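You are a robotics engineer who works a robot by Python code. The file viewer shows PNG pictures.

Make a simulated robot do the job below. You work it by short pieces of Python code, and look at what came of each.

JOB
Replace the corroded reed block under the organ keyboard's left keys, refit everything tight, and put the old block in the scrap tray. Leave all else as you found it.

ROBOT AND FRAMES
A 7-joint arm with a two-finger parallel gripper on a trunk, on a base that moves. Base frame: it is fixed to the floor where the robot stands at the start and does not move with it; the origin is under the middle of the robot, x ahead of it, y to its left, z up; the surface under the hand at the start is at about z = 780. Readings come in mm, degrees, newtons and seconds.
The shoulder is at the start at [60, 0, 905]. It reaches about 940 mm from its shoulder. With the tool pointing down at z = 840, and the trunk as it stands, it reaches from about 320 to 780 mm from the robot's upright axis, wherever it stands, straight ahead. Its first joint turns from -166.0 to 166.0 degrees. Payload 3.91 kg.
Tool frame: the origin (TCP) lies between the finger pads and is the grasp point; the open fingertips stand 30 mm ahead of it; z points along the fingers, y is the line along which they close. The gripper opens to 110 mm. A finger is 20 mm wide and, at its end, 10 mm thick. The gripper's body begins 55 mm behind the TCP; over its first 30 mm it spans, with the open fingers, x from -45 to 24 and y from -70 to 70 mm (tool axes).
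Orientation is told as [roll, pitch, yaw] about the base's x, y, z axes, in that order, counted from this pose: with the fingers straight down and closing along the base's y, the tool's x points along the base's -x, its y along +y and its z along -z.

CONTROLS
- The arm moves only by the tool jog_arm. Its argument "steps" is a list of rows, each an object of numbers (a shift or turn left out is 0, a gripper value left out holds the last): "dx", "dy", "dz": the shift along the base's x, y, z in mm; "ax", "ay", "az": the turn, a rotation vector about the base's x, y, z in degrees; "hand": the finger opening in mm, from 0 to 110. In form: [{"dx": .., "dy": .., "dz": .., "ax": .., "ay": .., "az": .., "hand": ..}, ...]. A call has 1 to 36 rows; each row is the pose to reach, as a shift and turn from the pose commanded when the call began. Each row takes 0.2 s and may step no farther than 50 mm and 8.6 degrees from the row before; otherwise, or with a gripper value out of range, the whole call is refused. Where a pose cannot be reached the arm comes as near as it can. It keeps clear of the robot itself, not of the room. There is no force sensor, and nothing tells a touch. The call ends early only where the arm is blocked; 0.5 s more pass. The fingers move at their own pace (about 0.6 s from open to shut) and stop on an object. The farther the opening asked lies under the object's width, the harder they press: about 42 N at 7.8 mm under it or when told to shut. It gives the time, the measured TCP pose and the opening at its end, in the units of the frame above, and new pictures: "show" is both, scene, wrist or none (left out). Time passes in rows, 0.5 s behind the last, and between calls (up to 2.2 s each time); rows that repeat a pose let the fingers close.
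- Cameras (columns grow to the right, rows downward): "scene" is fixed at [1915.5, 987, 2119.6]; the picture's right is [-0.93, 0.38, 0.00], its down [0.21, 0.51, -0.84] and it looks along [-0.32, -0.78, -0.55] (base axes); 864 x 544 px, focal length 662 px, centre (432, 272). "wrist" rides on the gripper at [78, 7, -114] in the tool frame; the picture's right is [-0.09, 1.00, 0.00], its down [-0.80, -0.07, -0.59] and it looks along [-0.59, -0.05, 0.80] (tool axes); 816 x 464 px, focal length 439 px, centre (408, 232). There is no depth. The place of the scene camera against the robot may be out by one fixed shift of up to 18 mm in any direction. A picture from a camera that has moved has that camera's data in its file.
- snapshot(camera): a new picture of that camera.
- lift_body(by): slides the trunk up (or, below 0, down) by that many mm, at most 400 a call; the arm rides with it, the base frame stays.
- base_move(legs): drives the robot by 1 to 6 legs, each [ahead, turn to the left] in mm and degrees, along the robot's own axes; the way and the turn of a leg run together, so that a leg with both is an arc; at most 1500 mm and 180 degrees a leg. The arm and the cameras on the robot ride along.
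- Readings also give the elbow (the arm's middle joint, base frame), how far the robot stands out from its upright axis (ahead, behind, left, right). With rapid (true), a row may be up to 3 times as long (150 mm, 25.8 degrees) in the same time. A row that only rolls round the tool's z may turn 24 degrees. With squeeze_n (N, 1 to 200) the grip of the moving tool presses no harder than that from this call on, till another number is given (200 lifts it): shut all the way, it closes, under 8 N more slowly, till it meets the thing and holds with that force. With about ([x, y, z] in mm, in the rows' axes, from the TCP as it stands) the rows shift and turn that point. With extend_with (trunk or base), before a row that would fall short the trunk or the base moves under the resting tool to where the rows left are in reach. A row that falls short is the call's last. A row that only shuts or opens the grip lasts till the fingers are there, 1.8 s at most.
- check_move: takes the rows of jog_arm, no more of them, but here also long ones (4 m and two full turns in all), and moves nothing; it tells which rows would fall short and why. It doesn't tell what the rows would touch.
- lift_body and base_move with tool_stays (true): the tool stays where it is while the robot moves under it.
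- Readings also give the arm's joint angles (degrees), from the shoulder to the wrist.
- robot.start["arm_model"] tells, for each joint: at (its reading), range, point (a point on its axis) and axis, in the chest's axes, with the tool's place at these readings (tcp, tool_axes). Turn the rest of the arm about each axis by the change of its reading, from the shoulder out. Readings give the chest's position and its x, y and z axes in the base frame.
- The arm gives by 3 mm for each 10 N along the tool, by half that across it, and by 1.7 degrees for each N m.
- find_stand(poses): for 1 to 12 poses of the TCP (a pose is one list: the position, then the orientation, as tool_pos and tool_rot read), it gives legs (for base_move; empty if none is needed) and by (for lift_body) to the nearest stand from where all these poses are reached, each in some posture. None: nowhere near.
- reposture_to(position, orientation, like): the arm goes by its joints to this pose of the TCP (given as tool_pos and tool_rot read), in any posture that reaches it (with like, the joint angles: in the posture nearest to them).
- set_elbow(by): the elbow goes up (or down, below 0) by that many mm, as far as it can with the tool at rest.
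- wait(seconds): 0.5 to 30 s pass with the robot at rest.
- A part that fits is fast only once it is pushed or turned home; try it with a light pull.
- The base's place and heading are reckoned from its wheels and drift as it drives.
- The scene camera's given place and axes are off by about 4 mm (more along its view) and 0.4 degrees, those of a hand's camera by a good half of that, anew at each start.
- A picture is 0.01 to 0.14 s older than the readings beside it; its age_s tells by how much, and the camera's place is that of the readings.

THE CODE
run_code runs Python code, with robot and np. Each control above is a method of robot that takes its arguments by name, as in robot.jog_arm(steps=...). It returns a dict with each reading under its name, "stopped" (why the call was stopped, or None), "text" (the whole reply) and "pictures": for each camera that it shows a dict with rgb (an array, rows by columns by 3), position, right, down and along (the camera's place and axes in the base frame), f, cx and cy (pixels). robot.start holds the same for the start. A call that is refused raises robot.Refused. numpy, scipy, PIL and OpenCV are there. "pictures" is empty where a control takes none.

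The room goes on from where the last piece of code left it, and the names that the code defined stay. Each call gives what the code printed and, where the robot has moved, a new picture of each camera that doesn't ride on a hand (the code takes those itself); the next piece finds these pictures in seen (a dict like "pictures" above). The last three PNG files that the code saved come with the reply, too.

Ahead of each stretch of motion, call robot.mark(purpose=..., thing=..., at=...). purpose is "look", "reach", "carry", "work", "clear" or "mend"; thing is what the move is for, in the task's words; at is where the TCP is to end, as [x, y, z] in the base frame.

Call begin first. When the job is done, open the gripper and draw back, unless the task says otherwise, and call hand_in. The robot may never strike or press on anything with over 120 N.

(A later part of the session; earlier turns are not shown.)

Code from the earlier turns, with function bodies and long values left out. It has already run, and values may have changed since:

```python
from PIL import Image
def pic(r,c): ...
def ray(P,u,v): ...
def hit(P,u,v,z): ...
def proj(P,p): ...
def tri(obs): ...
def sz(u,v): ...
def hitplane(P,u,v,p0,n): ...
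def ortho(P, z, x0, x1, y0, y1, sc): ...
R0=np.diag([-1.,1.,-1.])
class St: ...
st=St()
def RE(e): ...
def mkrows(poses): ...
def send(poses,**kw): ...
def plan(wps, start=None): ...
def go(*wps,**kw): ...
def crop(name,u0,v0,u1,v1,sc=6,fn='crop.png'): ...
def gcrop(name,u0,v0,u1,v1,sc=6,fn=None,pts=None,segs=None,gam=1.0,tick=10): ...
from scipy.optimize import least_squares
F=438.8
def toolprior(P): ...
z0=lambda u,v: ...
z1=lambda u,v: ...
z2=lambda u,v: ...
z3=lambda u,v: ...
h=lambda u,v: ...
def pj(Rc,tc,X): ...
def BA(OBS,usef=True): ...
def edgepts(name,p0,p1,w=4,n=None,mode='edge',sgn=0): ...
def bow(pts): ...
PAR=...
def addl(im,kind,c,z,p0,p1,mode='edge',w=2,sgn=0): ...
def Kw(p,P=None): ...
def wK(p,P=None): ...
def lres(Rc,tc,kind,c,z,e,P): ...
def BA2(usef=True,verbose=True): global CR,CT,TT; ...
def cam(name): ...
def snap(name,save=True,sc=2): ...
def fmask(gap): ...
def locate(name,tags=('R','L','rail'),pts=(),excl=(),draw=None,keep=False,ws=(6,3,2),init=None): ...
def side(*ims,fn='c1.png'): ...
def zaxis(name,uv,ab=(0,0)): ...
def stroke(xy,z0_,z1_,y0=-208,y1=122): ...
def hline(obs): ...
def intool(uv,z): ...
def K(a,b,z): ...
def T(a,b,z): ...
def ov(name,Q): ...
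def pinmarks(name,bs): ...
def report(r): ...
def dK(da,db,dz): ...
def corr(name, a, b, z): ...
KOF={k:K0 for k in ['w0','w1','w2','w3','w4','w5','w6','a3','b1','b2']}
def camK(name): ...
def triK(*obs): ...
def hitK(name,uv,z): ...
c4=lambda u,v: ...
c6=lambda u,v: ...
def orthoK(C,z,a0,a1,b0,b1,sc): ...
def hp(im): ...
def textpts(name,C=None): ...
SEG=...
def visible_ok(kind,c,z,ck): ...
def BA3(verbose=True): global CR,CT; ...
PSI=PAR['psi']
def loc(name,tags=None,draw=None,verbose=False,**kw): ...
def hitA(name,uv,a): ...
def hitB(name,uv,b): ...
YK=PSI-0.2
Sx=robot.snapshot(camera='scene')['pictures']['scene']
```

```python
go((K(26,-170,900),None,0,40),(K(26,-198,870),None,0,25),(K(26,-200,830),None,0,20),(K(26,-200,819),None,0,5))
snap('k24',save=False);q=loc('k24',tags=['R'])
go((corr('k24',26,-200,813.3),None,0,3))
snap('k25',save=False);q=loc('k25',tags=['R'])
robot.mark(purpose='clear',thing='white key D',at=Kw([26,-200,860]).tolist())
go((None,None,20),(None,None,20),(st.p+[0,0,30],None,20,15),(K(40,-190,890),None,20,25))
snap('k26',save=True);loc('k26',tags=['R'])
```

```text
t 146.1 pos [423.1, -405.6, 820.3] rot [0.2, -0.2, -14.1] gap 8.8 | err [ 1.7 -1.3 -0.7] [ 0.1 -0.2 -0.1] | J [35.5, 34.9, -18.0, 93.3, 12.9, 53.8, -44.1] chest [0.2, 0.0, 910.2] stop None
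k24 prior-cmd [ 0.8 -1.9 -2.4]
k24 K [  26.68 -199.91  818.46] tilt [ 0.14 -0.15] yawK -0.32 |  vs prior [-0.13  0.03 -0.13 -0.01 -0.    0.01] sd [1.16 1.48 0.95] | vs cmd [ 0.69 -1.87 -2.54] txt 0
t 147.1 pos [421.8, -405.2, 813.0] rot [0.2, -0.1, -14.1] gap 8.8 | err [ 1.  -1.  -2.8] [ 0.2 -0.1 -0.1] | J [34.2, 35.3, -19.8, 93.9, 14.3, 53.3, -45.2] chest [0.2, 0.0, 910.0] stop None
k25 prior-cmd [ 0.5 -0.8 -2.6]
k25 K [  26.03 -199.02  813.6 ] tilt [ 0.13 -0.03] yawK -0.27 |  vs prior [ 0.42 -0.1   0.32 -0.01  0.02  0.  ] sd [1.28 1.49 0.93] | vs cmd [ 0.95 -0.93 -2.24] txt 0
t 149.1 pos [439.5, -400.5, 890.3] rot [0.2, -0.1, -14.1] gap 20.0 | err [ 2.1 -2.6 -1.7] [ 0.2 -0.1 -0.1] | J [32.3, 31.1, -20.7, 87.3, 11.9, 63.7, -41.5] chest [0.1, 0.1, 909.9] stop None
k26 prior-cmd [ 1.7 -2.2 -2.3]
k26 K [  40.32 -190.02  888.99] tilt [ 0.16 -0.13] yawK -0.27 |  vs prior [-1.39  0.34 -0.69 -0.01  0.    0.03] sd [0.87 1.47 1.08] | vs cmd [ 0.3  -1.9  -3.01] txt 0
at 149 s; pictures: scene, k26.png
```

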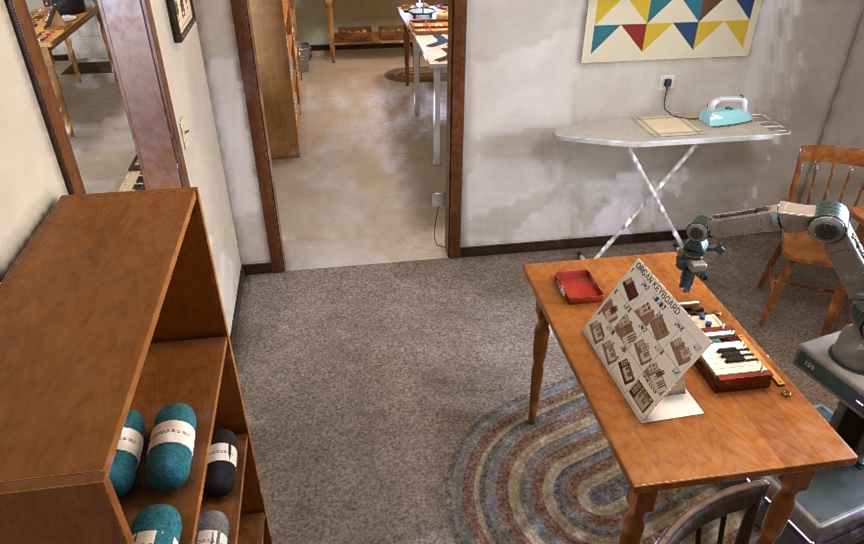

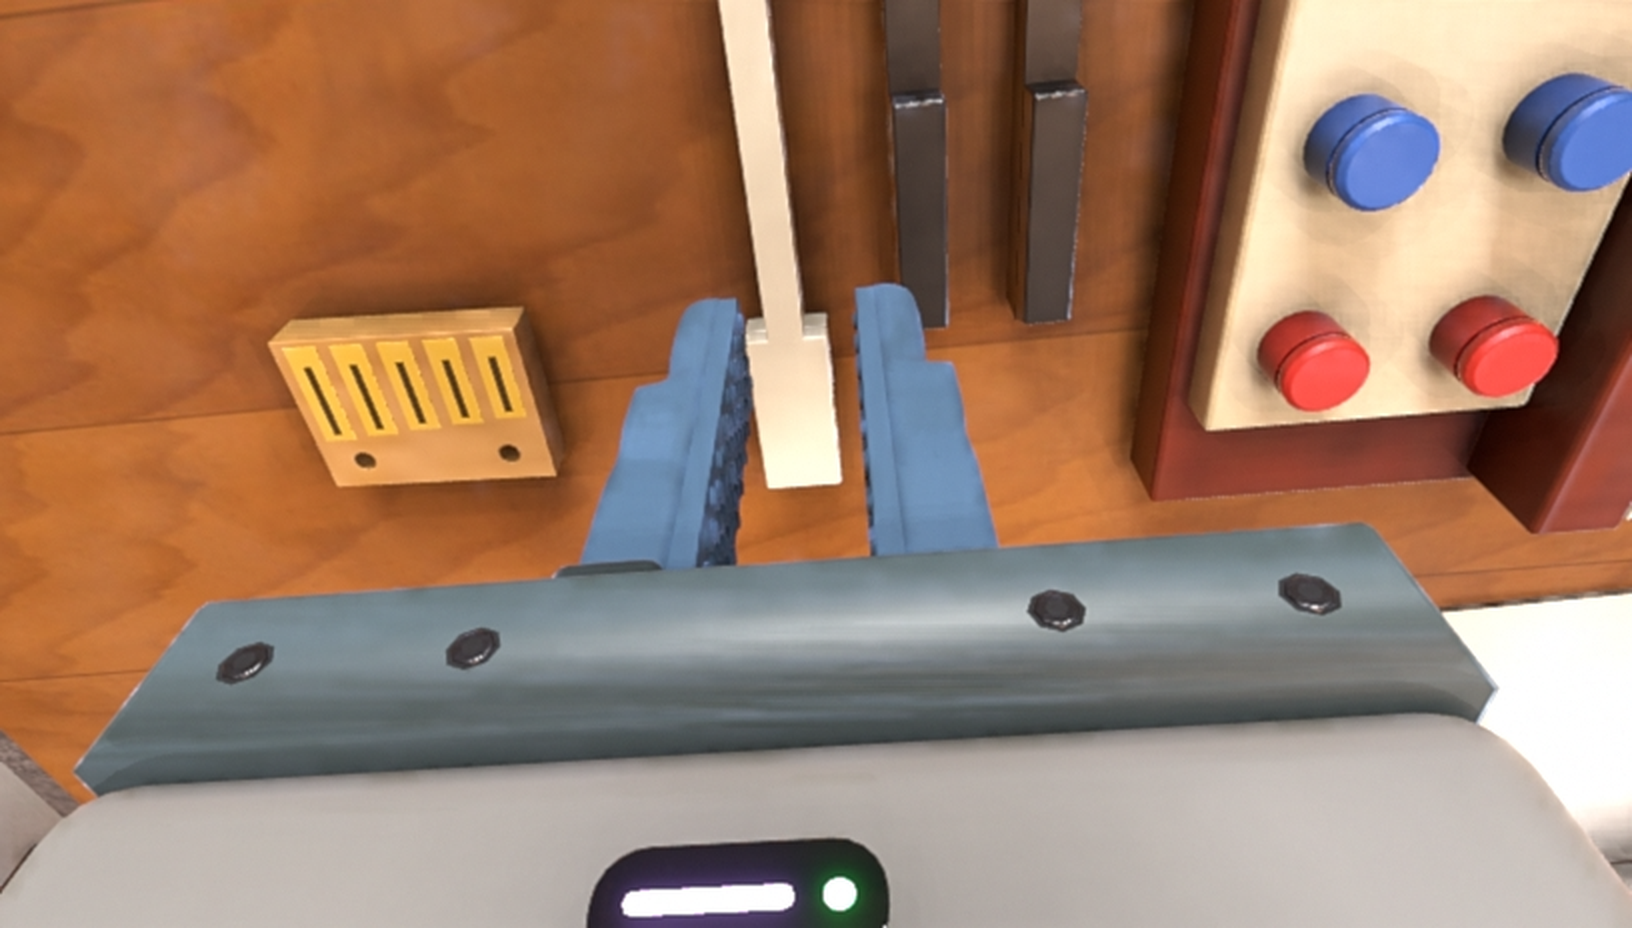

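```python
def simcam(a,b,z,yawK):
    R=RE([0,0,yawK]).as_matrix()@R0;Rc=R@CR
    return dict(position=np.array([a,b,z])+R@CT,right=Rc[:,0],down=Rc[:,1],along=Rc[:,2],f=F,cx=408,cy=232)
for nm,bt,bp,bl,br in(('E',55.6,74.3,66.3,82.5),('C',39.7,20.9,12.8,29)):
    for y in(90,-90):
        C=simcam(101,bt,852,y);print(nm,y,[proj(C,q).round().tolist() for q in([-20,bp,832.3],[-31,bl,832.3],[-31,br,832.3],[126.5,bl,832.3],[126.5,br,832.3])])
print('front pin',hitB('k23',h(993,483),47.65),hitB('k23',h(993,492),47.65))
for uv in[(960,180),(1075,168),(965,195),(1075,183),(940,377),(1060,368),(965,452),(1030,448),(965,513),(1030,508),(965,432),(940,77),(1085,62)]: print(uv,hitK('k23',h(*uv),817),hitK('k23',h(*uv),803.6))
print('new block',[hitK('k26',h(*uv),791).tolist() for uv in[(269,344),(513,330),(556,475),(337,486),(365,460),(510,453)]],[hitK('k26',h(*uv),779).tolist() for uv in[(291,320),(522,307),(563,447)]])
for nm,o in dict(bl=[(269,344),(173,391),(84,400),(53,534)],br=[(513,330),(403,380),(315,391),(341,523)],fr=[(556,475),(452,514),(372,524)],fl=[(337,486),(246,522),(166,532)],h1=[(365,460),(270,499),(188,509)],h2=[(510,453),(407,493),(325,504)]).items():
    print(nm,triK(*[(k,h(*uv)) for k,uv in zip(('k26','k9','k16','k7'),o)]))
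```

```text
E 90 [[738.0, 203.0], [778.0, 181.0], [761.0, 219.0], [334.0, 215.0], [342.0, 249.0]]
E -90 [[42.0, 165.0], [26.0, 188.0], [-4.0, 146.0], [473.0, 151.0], [473.0, 104.0]]
C 90 [[780.0, 102.0], [830.0, 72.0], [806.0, 123.0], [312.0, 118.0], [322.0, 163.0]]
C -90 [[98.0, 251.0], [82.0, 268.0], [60.0, 236.0], [473.0, 240.0], [473.0, 205.0]]
front pin [110.09  47.65 820.26] [113.1   47.65 820.71]
(960, 180) [ 20.86  38.26 817.  ] [ 25.58  40.06 803.6 ]
(1075, 168) [ 20.61  65.05 817.  ] [ 25.31  68.59 803.6 ]
(965, 195) [ 24.58  39.45 817.  ] [ 29.54  41.34 803.6 ]
(1075, 183) [ 24.19  65.33 817.  ] [ 29.12  68.9  803.6 ]
(940, 377) [ 74.48  32.96 817.  ] [ 82.69  34.42 803.6 ]
(1060, 368) [ 74.79  65.33 817.  ] [ 83.01  68.89 803.6 ]
(965, 452) [100.46  39.89 817.  ] [110.36  41.8  803.6 ]
(1030, 448) [100.85  58.57 817.  ] [110.77  61.69 803.6 ]
(965, 513) [123.53  40.02 817.  ] [134.92  41.94 803.6 ]
(1030, 508) [123.46  59.68 817.  ] [134.86  62.88 803.6 ]
(965, 432) [ 93.4   39.85 817.  ] [102.84  41.76 803.6 ]
(940, 77) [ -2.45  33.82 817.  ] [  0.75  35.33 803.6 ]
(1085, 62) [ -2.51  65.37 817.  ] [  0.68  68.94 803.6 ]
new block [[63.94, -339.16, 791.0], [66.26, -271.7, 791.0], [115.58, -273.53, 791.0], [113.14, -341.35, 791.0], [104.44, -328.87, 791.0], [106.17, -284.91, 791.0]] [[62.93, -338.4, 779.0], [65.34, -272.2, 779.0], [113.67, -273.63, 779.0]]
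bl ([63.3, -339.35, 790.83], [[-0.7, -1.2], [-1.4, -0.7], [-2.5, 0.1], [6.0, 1.6]])
br ([66.93, -272.62, 789.08], [[-0.3, -0.4], [-1.0, 0.0], [-2.3, -0.0], [4.4, 0.2]])
fr ([116.88, -274.31, 789.44], [[-0.1, 0.2], [0.3, -0.1], [-0.3, -0.1]])
fl ([115.33, -343.47, 788.3], [[0.1, 0.3], [0.1, -0.0], [-0.2, -0.3]])
h1 ([105.35, -329.62, 790.05], [[0.1, 0.4], [0.2, -0.1], [-0.3, -0.2]])
h2 ([107.21, -285.61, 789.71], [[-0.0, 0.2], [0.2, 0.1], [-0.2, -0.3]])
at 149 s; pictures: none, as the robot has not moved
```

```python
robot.mark(purpose='reach',thing='white key E',at=Kw([101,55.6,852]).tolist())
go((K(55,-150,905),PSI+17,62,35),(K(95,25,902),PSI+75,62,30),(K(101,50,890),PSI+88,62,14),(K(101,53,874),PSI+90,62,6))
snap('e1');loc('e1',tags=['R'],draw='c1.png',verbose=True)
```

```text
t 152.9 pos [556.1, -178.3, 875.0] rot [0.0, -0.1, 76.2] gap 61.7 | err [ 1.5 -1.8 -1. ] [ 0.1 -0.  -0. ] | J [21.8, 27.3, 2.6, 93.9, -1.1, 58.8, -95.2] chest [0.1, 0.2, 910.0] stop None
e1 prior-cmd [ 0.9 -1.9 -0.7]
e1 K [101.15  53.22 875.08] tilt [-0.01 -0.17] yawK 90.02 |  vs prior [-0.7   0.23 -0.18 -0.    0.    0.  ] sd [0.26 0.27 0.3 ] | vs cmd [ 0.19 -1.62 -0.92] txt 0
    [('af', 0.0), ('g4', -0.0), ('ab', 0.0)]
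at 153 s; pictures: scene, e1.png, c1.png
```

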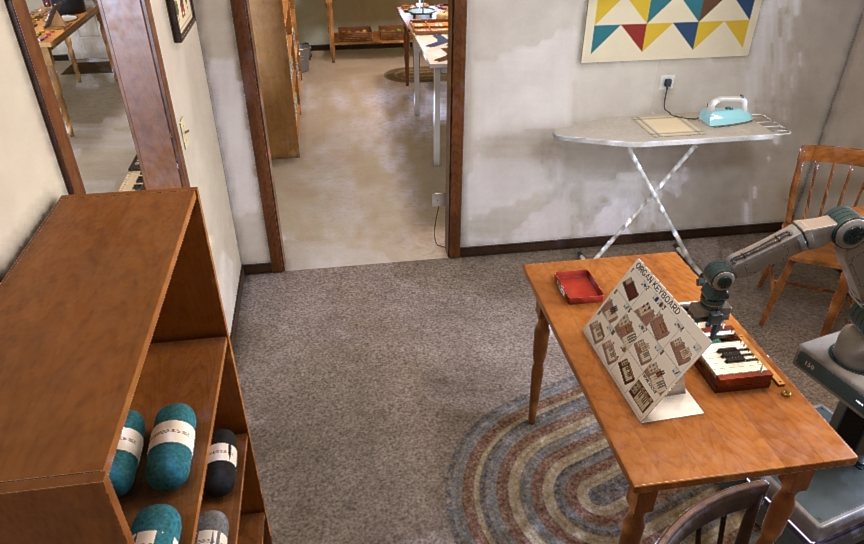

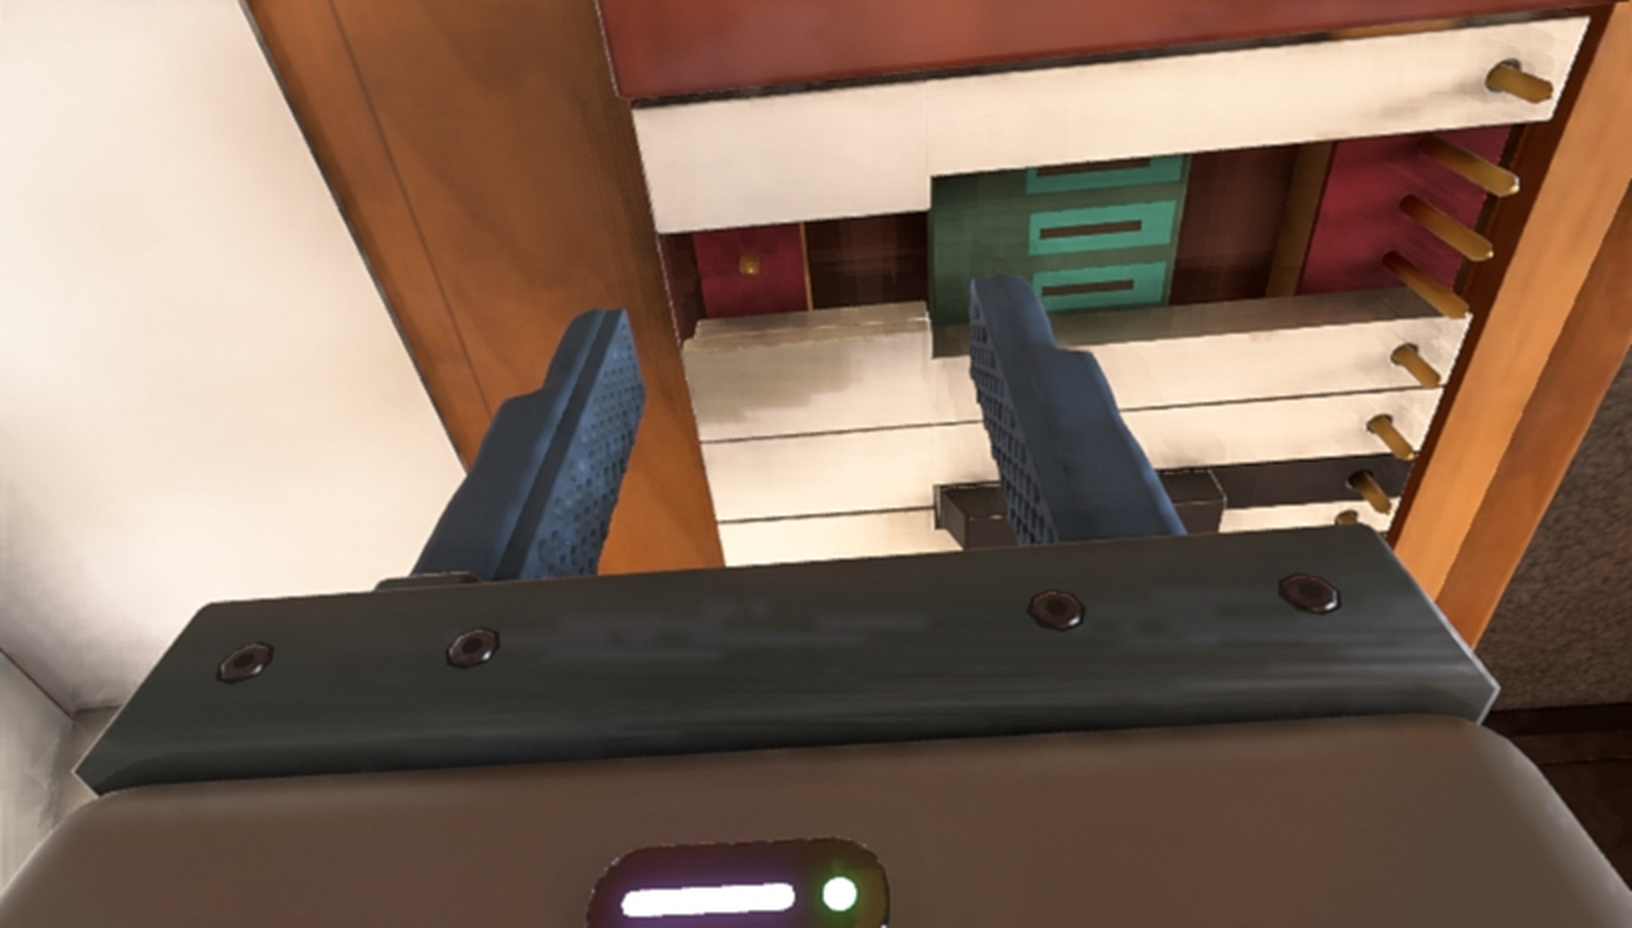

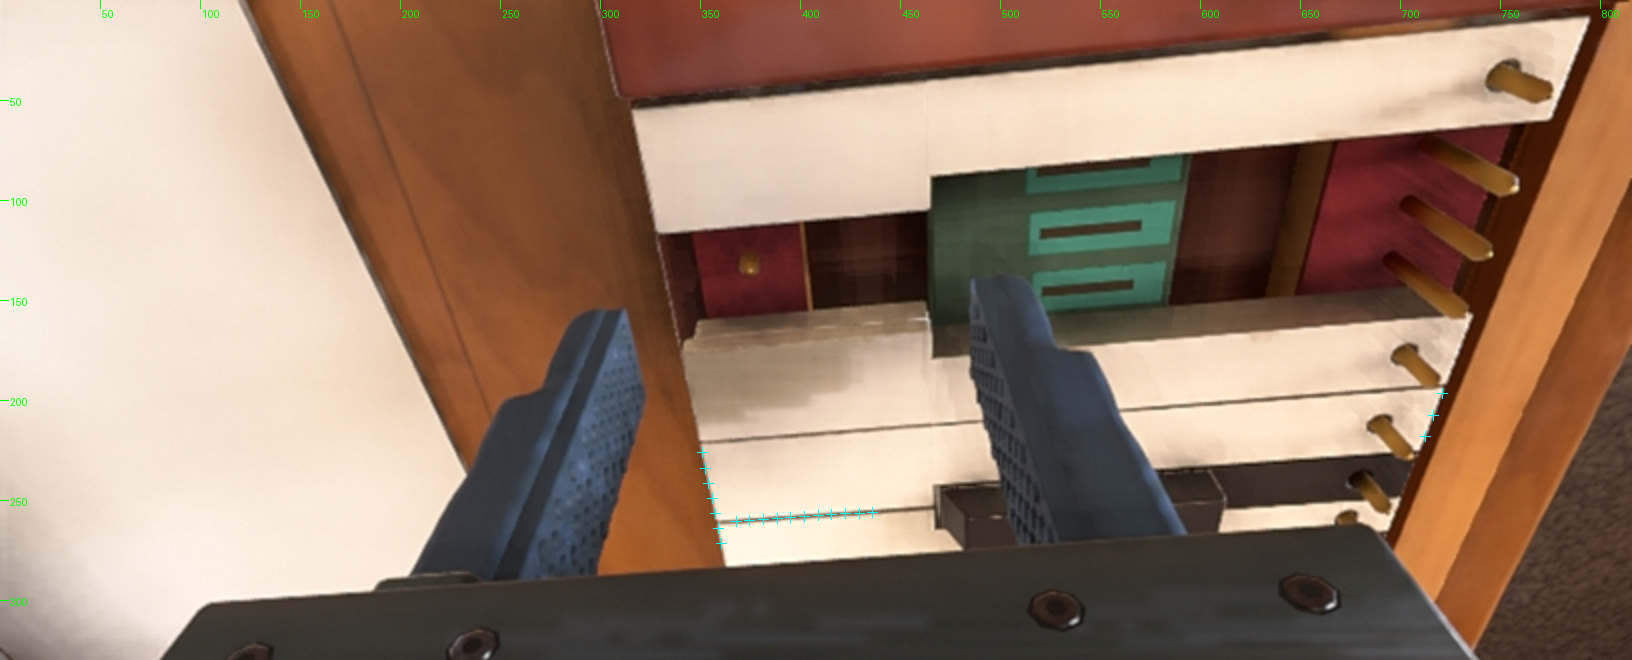

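```python
SEG=[s for s in SEG if s[1] not in('g1','g2') and not(s[1]=='af' and s[6]=='L')]
SEG=[s[:6]+('E',) if s[1]=='g3' else s for s in SEG]
SEG+=[('b','af','zw',14,34,'edge','C'),('b','af','zw',61,81,'edge','E'),('b','ab','zw',14,28,'edge','C'),('b','ab','zw',68,81,'edge','E'),('a','g3','zw',-28,14,'dark','E')]
loc('e1',tags=['R','C','E'],verbose=True)
def fitL(kind,obs,z=None,c0=0,z0_=820,verbose=True):
    E=[(k,edgepts(k,p,q,w=w[0] if w else 2)) for k,p,q,*w in obs]
    def res(x):
        r=[]
        for k,e in E:
            C=cam(k);Rc=np.stack([C['right'],C['down'],C['along']],1)
            r.append(lres(Rc,C['position'],kind,x[0],x[1] if z is None else z,e,KOF.get(k,PAR)))
        return np.concatenate(r)
    s=least_squares(res,[c0,z0_],loss='soft_l1',f_scale=0.3)
    return s.x[0].round(2),(s.x[1].round(2) if z is None else z),np.median(np.abs(s.fun)).round(2)
Z=PAR['zw']
print('C left',fitL('a',[('e1',h(660,108),h(1300,45))],Z))
print('C head right',fitL('a',[('e1',h(670,233),h(915,211))],Z))
print('C tail right',fitL('a',[('e1',h(945,176),h(1400,135))],Z))
print('C shoulder',fitL('b',[('e1',h(932,182),h(931,205))],Z))
print('E tail left',fitL('a',[('e1',h(1090,347),h(1430,320))],Z))
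print('E head left',hitK('e1',h(686,351),Z),hitK('e1',h(930,331),Z),hitK('e1',h(932,358),Z))
print('F tail right',fitL('a',[('e1',h(1230,466),h(1380,456))],Z),fitL('a',[('k17',h(1094,20),h(1081,220))],Z))
print('cheek in',fitL('a',[('e1',h(650,96),h(1300,33))],833.8), 'cheek front',fitL('b',[('e1',h(597,10),h(618,88))],833.8))
print('back felt front',fitL('b',[('e1',h(1334,146),h(1302,288)),('k23',h(935,77),h(1085,62)),('k17',h(825,149),h(888,143))]))
print('front felt back',fitL('b',[('e1',h(801,228),h(807,305)),('k23',h(965,452),h(1030,448))],c0=100))
print('front felt front',fitL('b',[('e1',h(693,238),h(706,312)),('k23',h(965,513),h(1030,508))],c0=120))
print('block back top',fitL('b',[('e1',h(1186,160),h(1166,298)),('k23',h(965,194),h(1075,183))],c0=24))
print('block front top',fitL('b',[('e1',h(927,218),h(927,295)),('k23',h(945,376),h(1055,369))],c0=74))
gcrop('e1',320,20,800,250,4,'c1.png',gam=.7)
```

```text
e1 K [101.2   53.06 875.04] tilt [ 0.  -0.2] yawK 90.06 |  vs prior [-0.68  0.07 -0.22  0.04  0.01  0.04] sd [0.14 0.16 0.17] | vs cmd [ 0.21 -1.79 -0.96] txt 0
    [('af', 0.0), ('g3', -0.0), ('g3', -0.3), ('g4', 0.2), ('ab', 0.0), ('af', -0.1), ('af', 0.3), ('ab', 0.0), ('ab', -0.1), ('g3', 0.1)]
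C left (np.float64(12.86), np.float64(832.2770087205067), np.float64(0.17))
C head right (np.float64(35.24), np.float64(832.2770087205067), np.float64(0.04))
C tail right (np.float64(28.95), np.float64(832.2770087205067), np.float64(0.06))
C shoulder (np.float64(75.66), np.float64(832.2770087205067), np.float64(0.13))
E tail left (np.float64(66.31), np.float64(832.2770087205067), np.float64(0.17))
E head left [125.6   60.25 832.28] [ 76.13  60.17 832.28] [ 75.8   66.41 832.28]
F tail right (np.float64(99.55), np.float64(832.2770087205067), np.float64(0.1)) (np.float64(99.37), np.float64(832.2770087205067), np.float64(0.11))
cheek in (np.float64(10.91), 833.8, np.float64(0.19)) cheek front (np.float64(127.85), 833.8, np.float64(0.07))
back felt front (np.float64(-3.1), np.float64(818.65), np.float64(0.12))
front felt back (np.float64(99.83), np.float64(818.12), np.float64(0.1))
front felt front (np.float64(122.6), np.float64(818.15), np.float64(0.08))
block back top (np.float64(23.88), np.float64(817.8), np.float64(0.15))
block front top (np.float64(74.79), np.float64(816.31), np.float64(0.07))
at 153 s; pictures: c1.png
```

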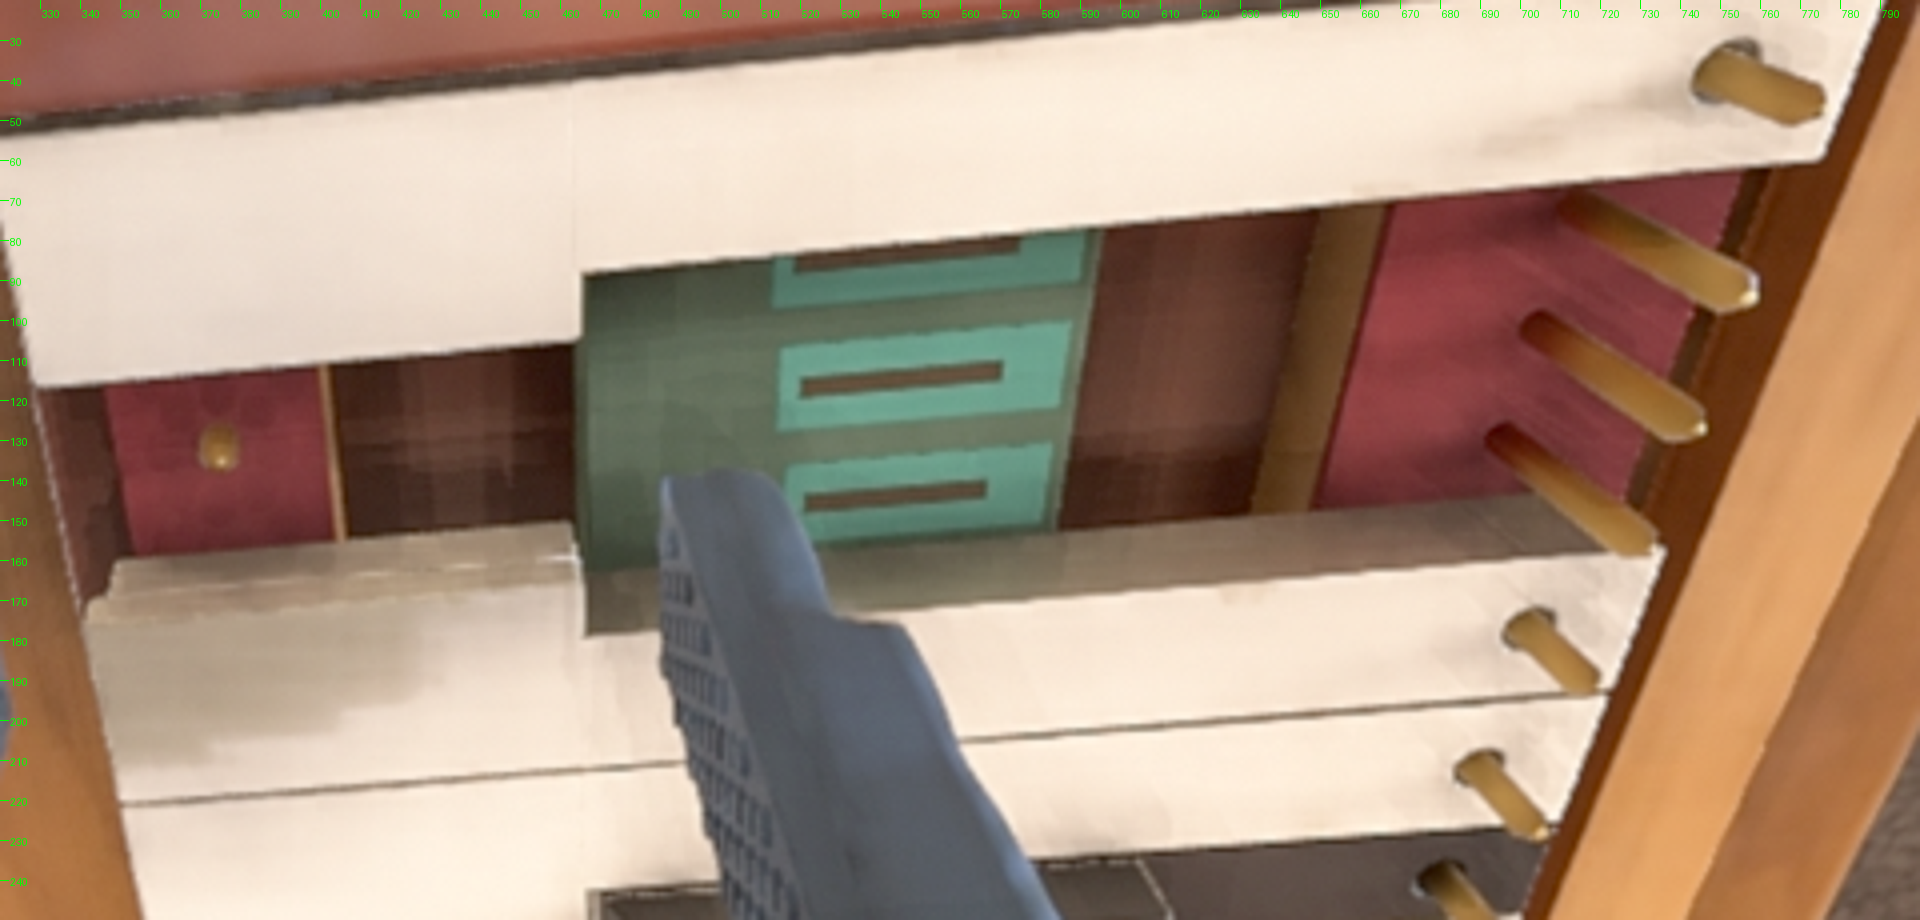

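```python
PAR.update(bFr=99.45,bci=10.9,zci=833.8,acf=127.85,afb=-3.15,zf=818.3,aff1=99.85,aff2=122.55,bFl=83.25)
SEG+=[('a','bFr','zw',-28,8,'edge','R'),('a','bci','zci',20,124,'edge','R'),('b','acf','zci',-8,8,'edge','R'),
      ('b','afb','zf',36,58,'edge','F'),('b','aff1','zf',42,56,'edge','F'),('b','aff2','zf',42,56,'edge','F')]
_vis1=visible_ok
def visible_ok(kind,c,z,ck):
    if c=='bci': return ck[1]<8
    if c=='acf': return ck[0]<125
    return _vis1(kind,c,z,ck)
TAGS=['R','C','E','F']
loc('e1',verbose=True)
go((corr('e1',101.1,54,858),None,61.7,5),(corr('e1',101.1,55.2,855.6),None,61.7,3))
snap('e2');loc('e2',verbose=True)
```

```text
e1 K [101.25  53.06 874.99] tilt [ 0.03 -0.2 ] yawK 90.06 |  vs prior [-0.64  0.05 -0.28  0.04  0.03  0.05] sd [0.11 0.1  0.16] | vs cmd [ 0.25 -1.8  -1.01] txt 0
    [('af', 0.0), ('g3', 0.0), ('g3', -0.3), ('g4', 0.3), ('ab', 0.1), ('af', -0.1), ('af', 0.3), ('ab', 0.1), ('ab', -0.0), ('g3', 0.1), ('bFr', -0.2), ('bci', -0.0), ('acf', 0.0), ('afb', -0.3), ('aff1', -0.2), ('aff2', 0.1)]
t 154.4 pos [557.2, -174.3, 853.4] rot [0.0, -0.1, 76.2] gap 61.7 | err [ 2.2  0.1 -3.2] [ 0.1 -0.  -0. ] | J [21.5, 28.9, 2.7, 95.2, -1.3, 56.0, -94.7] chest [0.1, 0.2, 910.0] stop None
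e2 prior-cmd [ 2.5 -0.5 -3.2]
e2 K [102.41  56.19 853.33] tilt [ 0.24 -0.12] yawK 90.12 |  vs prior [-0.77 -0.7  -0.03  0.06  0.17  0.1 ] sd [0.08 0.09 0.17] | vs cmd [ 1.76 -1.16 -3.27] txt 0
    [('af', -0.2), ('g3', -0.2), ('g3', -0.1), ('ab', 0.2), ('af', -0.1), ('af', 0.0), ('ab', 0.3), ('g3', -0.1), ('bFr', -0.0), ('bci', 0.4), ('acf', 0.1), ('afb', -0.3), ('aff1', -0.0), ('aff2', 0.0)]
at 154 s; pictures: scene, e2.png
```

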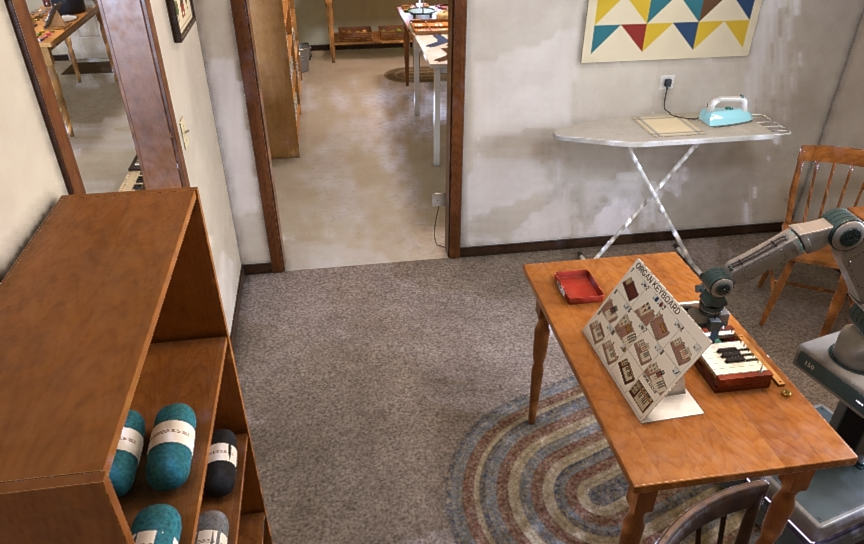

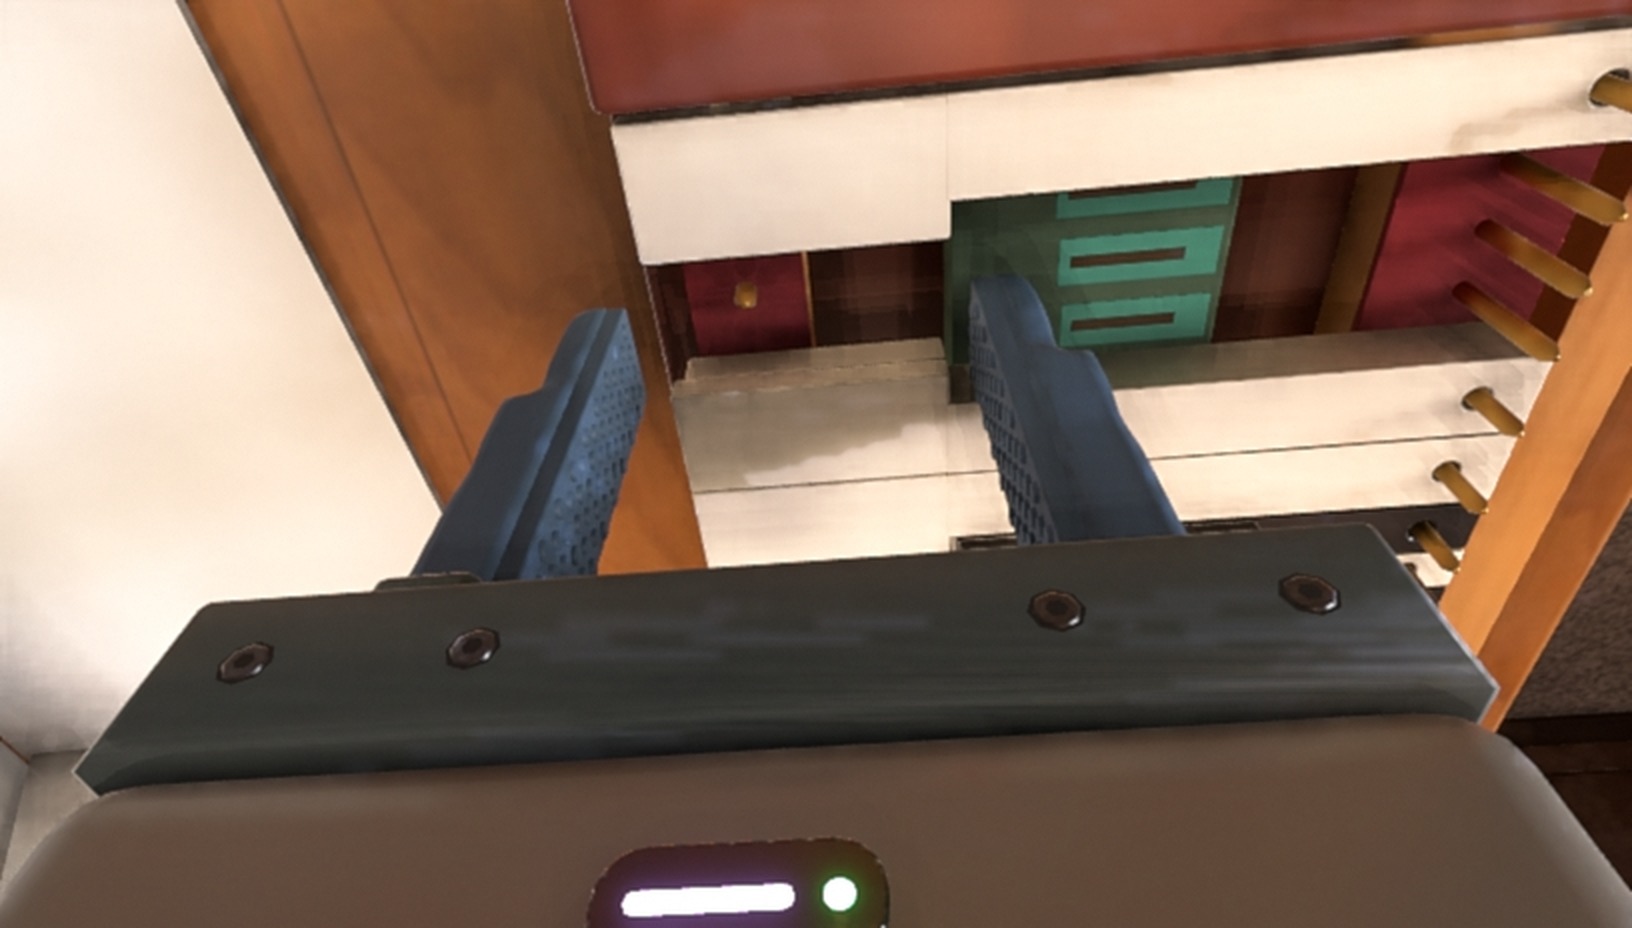

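```python
go((corr('e2',101.3,56.0,855.0),None,55),(None,None,55))
snap('e3',save=False);q=loc('e3')
go((corr('e3',101.1,56.0,q[2]),None,0),(None,None,0))
snap('e4',save=False);loc('e4',tags=['R','C','F'])
robot.mark(purpose='carry',thing='white key E',at=Kw([101,275,816]).tolist())
go((st.p+[0,0,5],None,0,2.5))
snap('e5',save=False);loc('e5',tags=['R','C','F'])
def stack(*ims,fn='c1.png'):
    o=Image.new('RGB',(max(i.width for i in ims),sum(i.height for i in ims)));y=0
    for i in ims:o.paste(i,(0,y));y+=i.height
    o.save(fn)
stack(*[gcrop(k,290,130,816,270,3) for k in('e3','e4','e5')],fn='c2.png')
```

```text
t 154.8 pos [554.9, -175.6, 855.4] rot [0.0, -0.1, 76.2] gap 54.9 | err [ 1.1 -1.3 -2.9] [ 0.1 -0.  -0. ] | J [21.6, 28.5, 2.7, 95.4, -1.3, 56.1, -94.8] chest [-0.0, 0.2, 910.0] stop None
e3 prior-cmd [ 1.4 -1.1 -2.9]
e3 K [100.95  55.48 855.66] tilt [ 0.22 -0.18] yawK 90.12 |  vs prior [-0.1  -0.47  0.26  0.08  0.18  0.11] sd [0.09 0.1  0.17] | vs cmd [ 1.3  -1.58 -2.61] txt 0
t 155.6 pos [554.7, -175.2, 855.2] rot [-0.1, 0.0, 76.2] gap 49.8 | err [ 0.6 -1.4 -3.1] [-0.  -0.1 -0. ] | J [21.5, 28.4, 2.7, 95.6, -1.4, 56.0, -94.7] chest [0.1, 0.1, 910.0] stop None
e4 prior-cmd [ 0.7 -1.  -2.7]
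e4 K [100.47  55.89 855.71] tilt [-0.02 -0.15] yawK 90.1 |  vs prior [-0.06 -0.56  0.11  0.1   0.05  0.08] sd [0.12 0.08 0.22] | vs cmd [ 0.66 -1.54 -2.56] txt 0
t 156.3 pos [556.4, -175.4, 861.1] rot [0.0, -0.1, 76.3] gap 49.8 | err [ 2.3 -1.6 -2.2] [ 0.1 -0.   0.1] | J [21.5, 28.1, 2.7, 95.2, -1.4, 56.6, -94.8] chest [0.1, 0.2, 909.9] stop None
e5 prior-cmd [ 1.6 -0.8 -2.6]
e5 K [100.85  56.16 860.64] tilt [ 0.01 -0.11] yawK 90.22 |  vs prior [-0.52 -0.59 -0.03  0.02  0.05  0.1 ] sd [0.13 0.08 0.22] | vs cmd [ 1.09 -1.36 -2.63] txt 0
at 156 s; pictures: scene, c2.png
```

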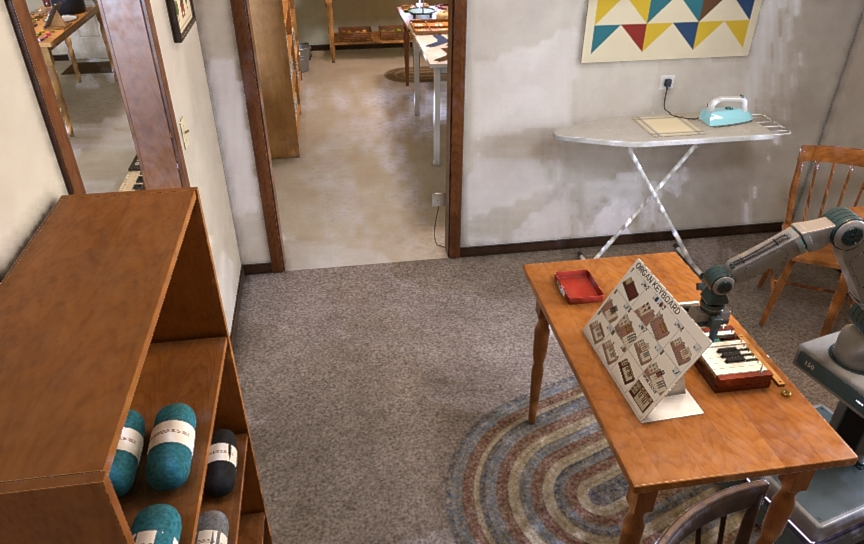

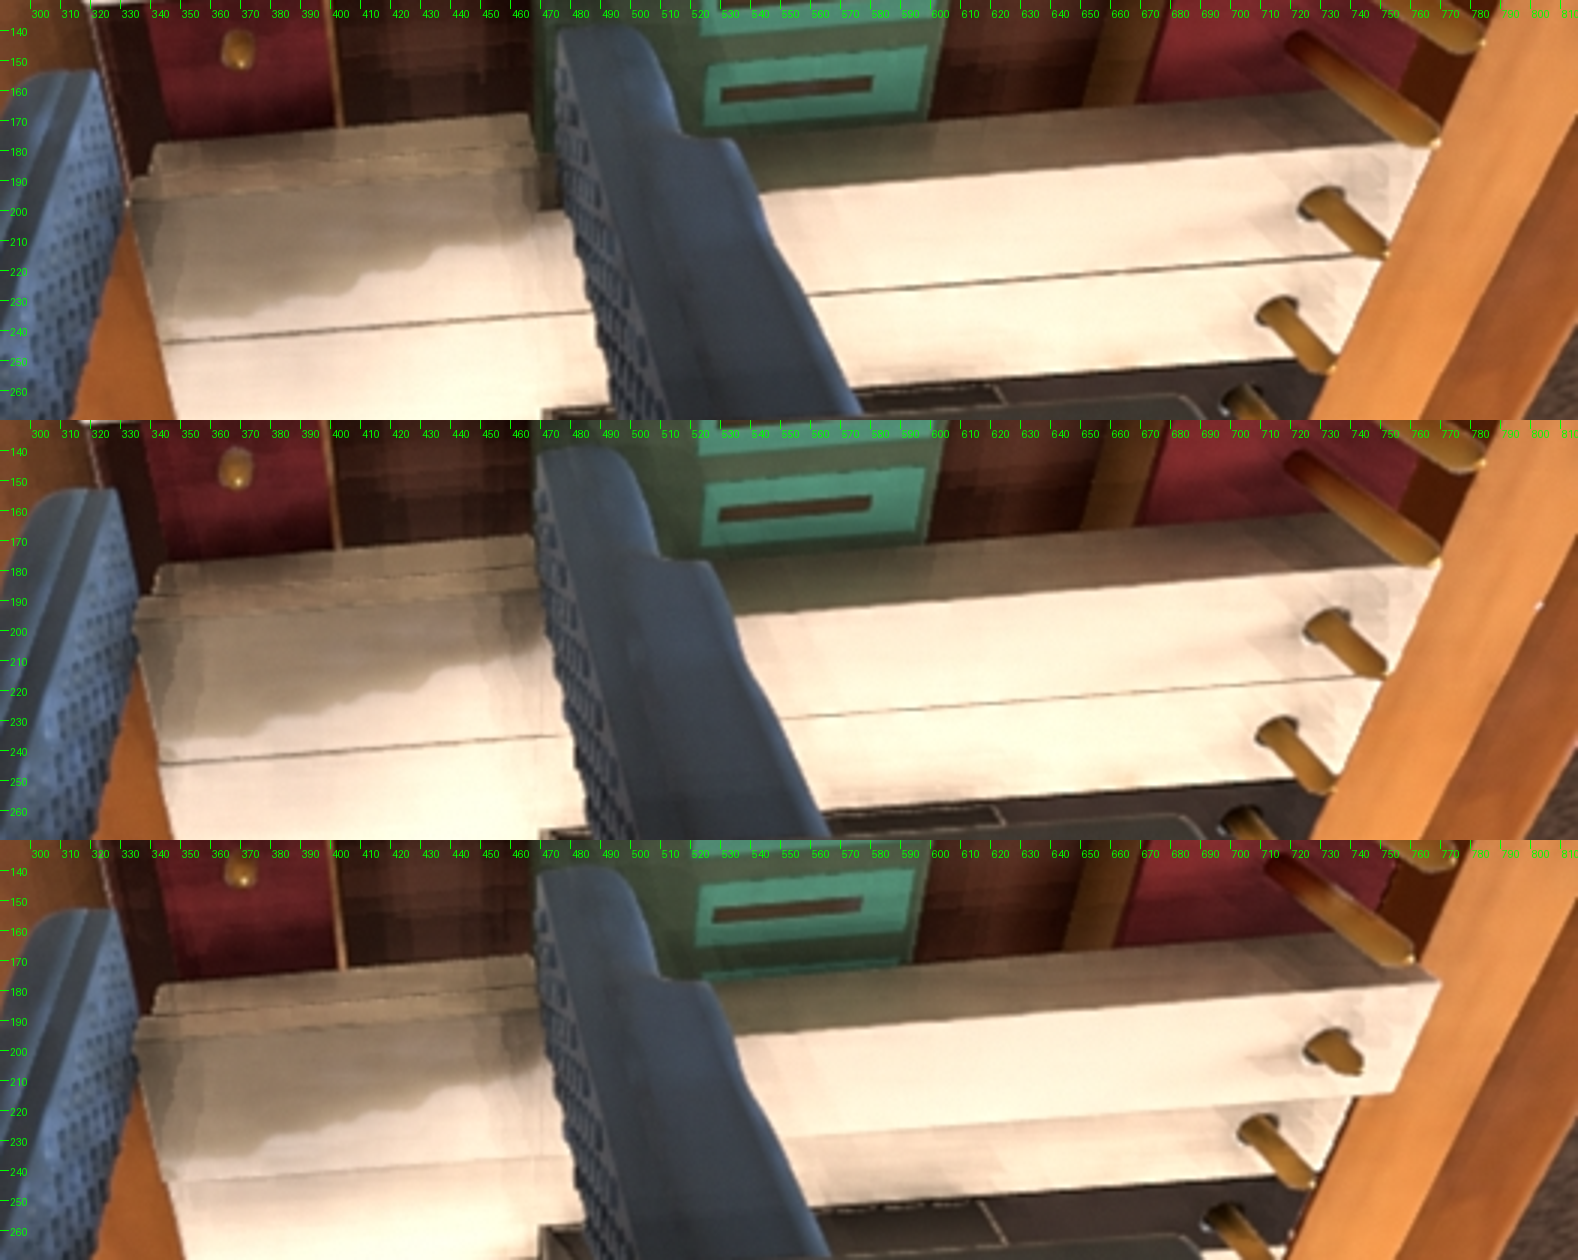

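```python
go((st.p+[0,0,24],None,0,4),(st.p+[0,0,45],None,0,11))
snap('e6');loc('e6',tags=['R','C','F'],verbose=True)
stack(*[gcrop(k,290,130,816,270,3) for k in('e4','e6')],fn='c2.png')
```

```text
t 158.5 pos [555.0, -174.9, 905.6] rot [-0.1, -0.3, 76.3] gap 49.8 | err [ 0.9 -1.1 -2.7] [ 0.3 -0.2  0.1] | J [21.8, 25.3, 2.9, 91.6, -1.2, 63.1, -94.9] chest [0.1, 0.1, 909.9] stop None
e6 prior-cmd [ 1.  -1.1 -2. ]
e6 K [100.78  55.23 906.29] tilt [-0.05 -0.24] yawK 90.1 |  vs prior [-0.23 -1.13  0.04  0.02 -0.01  0.02] sd [0.19 0.21 0.19] | vs cmd [ 0.8  -2.25 -1.98] txt 0
    [('af', 0.6), ('g4', 2.2), ('g5', -0.0), ('ab', 2.3), ('af', 0.0), ('ab', 0.1), ('bFr', -0.0), ('bci', -0.9), ('afb', -0.3), ('aff1', -0.0), ('aff2', 0.0)]
at 158 s; pictures: scene, e6.png, c2.png
```

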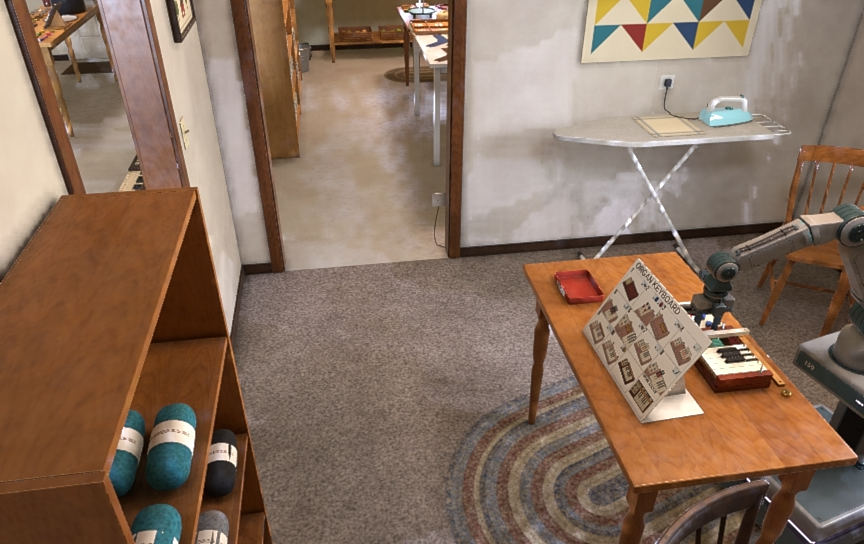

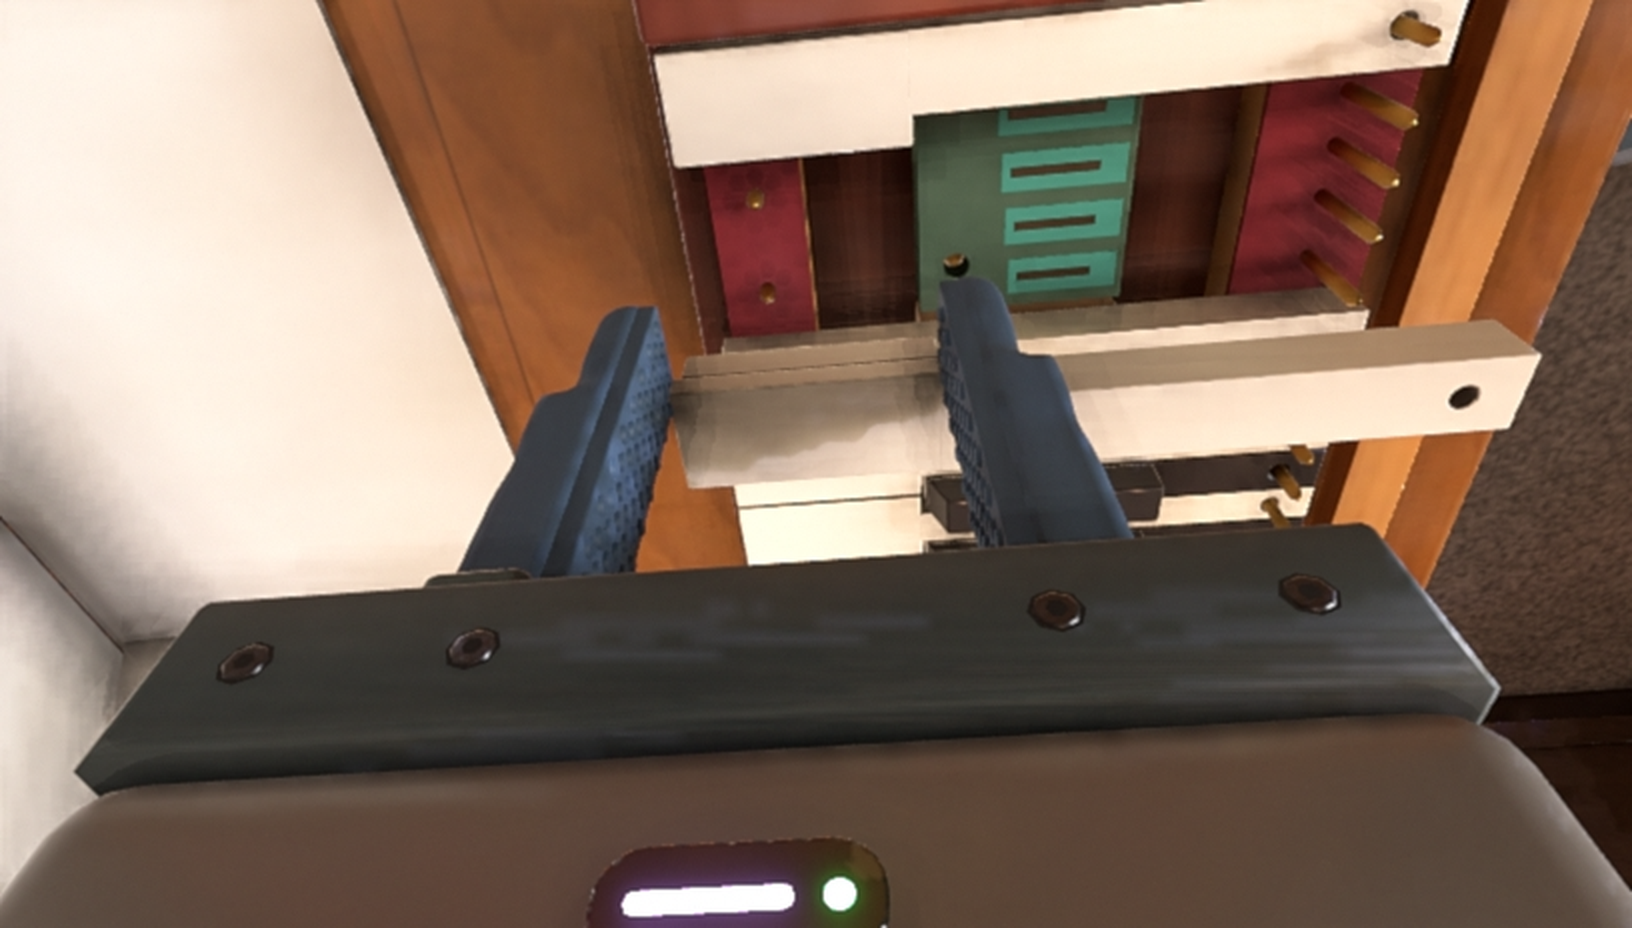

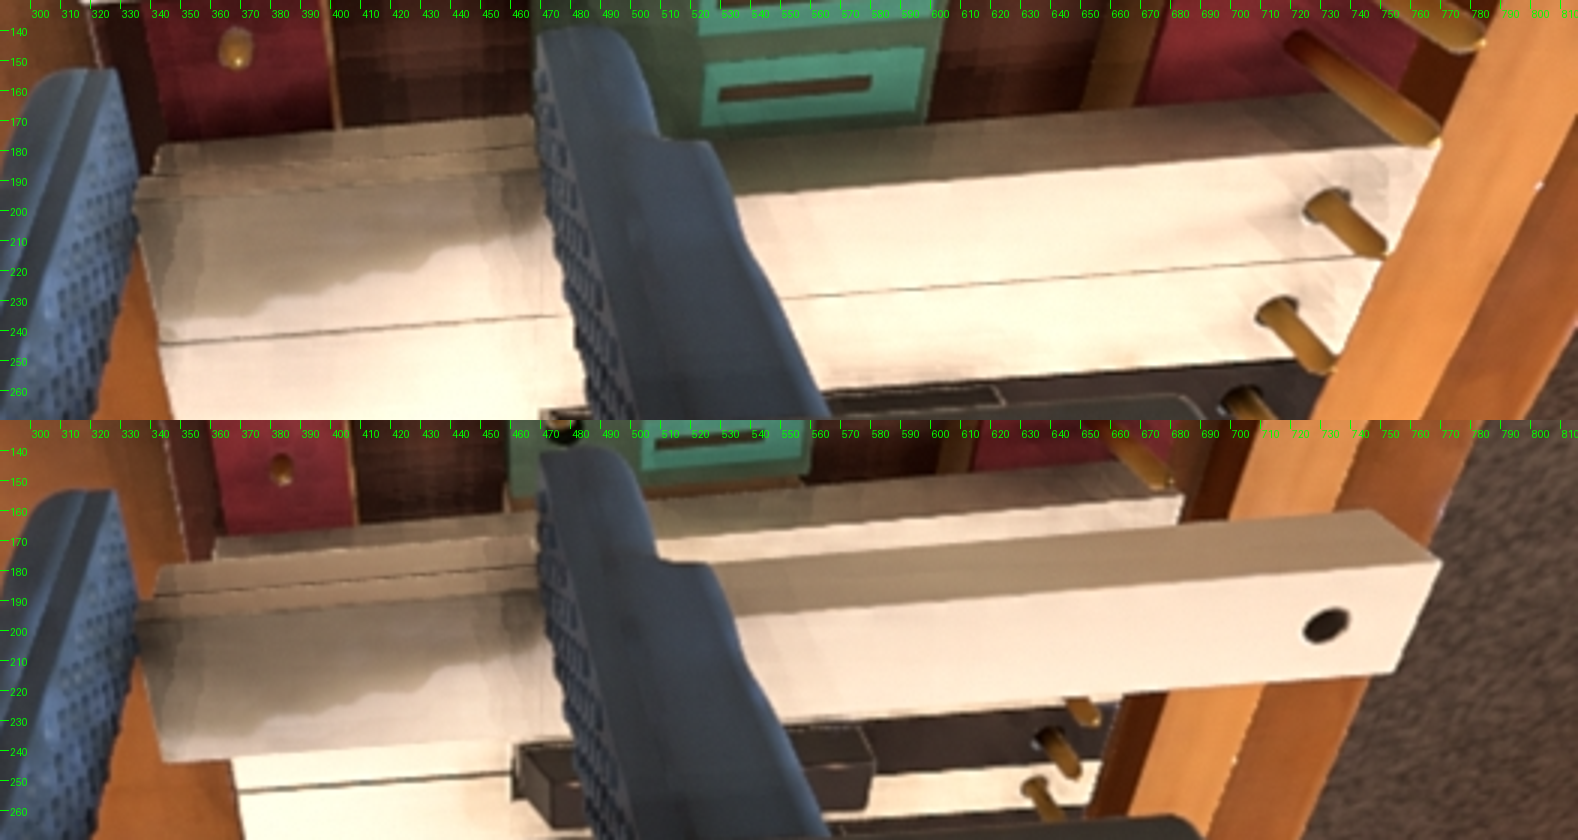

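```python
OFF=np.array([0.5,-1.5,-2.3])
go((K(101,75,907),None,0,20),(K(101,235,903),None,0,35),(K(101,260,880),None,0,25),(K(101,262,835),None,0,18),(K(101,262,821),None,0,5))
P=snap('e7',save=True);q=wK(toolprior(P)[0]);print(q)
```

```text
t 161.6 pos [604.5, 24.1, 822.0] rot [-0.1, -0.2, 76.3] gap 49.8 | err [ 0.6 -2.1 -1.3] [ 0.2 -0.1  0.1] | J [2.5, 33.6, 7.0, 93.0, -4.7, 53.5, -70.2] chest [-0.0, 0.3, 909.9] stop None
e7 prior-cmd [ 0.1 -1.6 -1.6]
[100.60890187 261.82484346 821.68750432]
at 162 s; pictures: scene, e7.png
```

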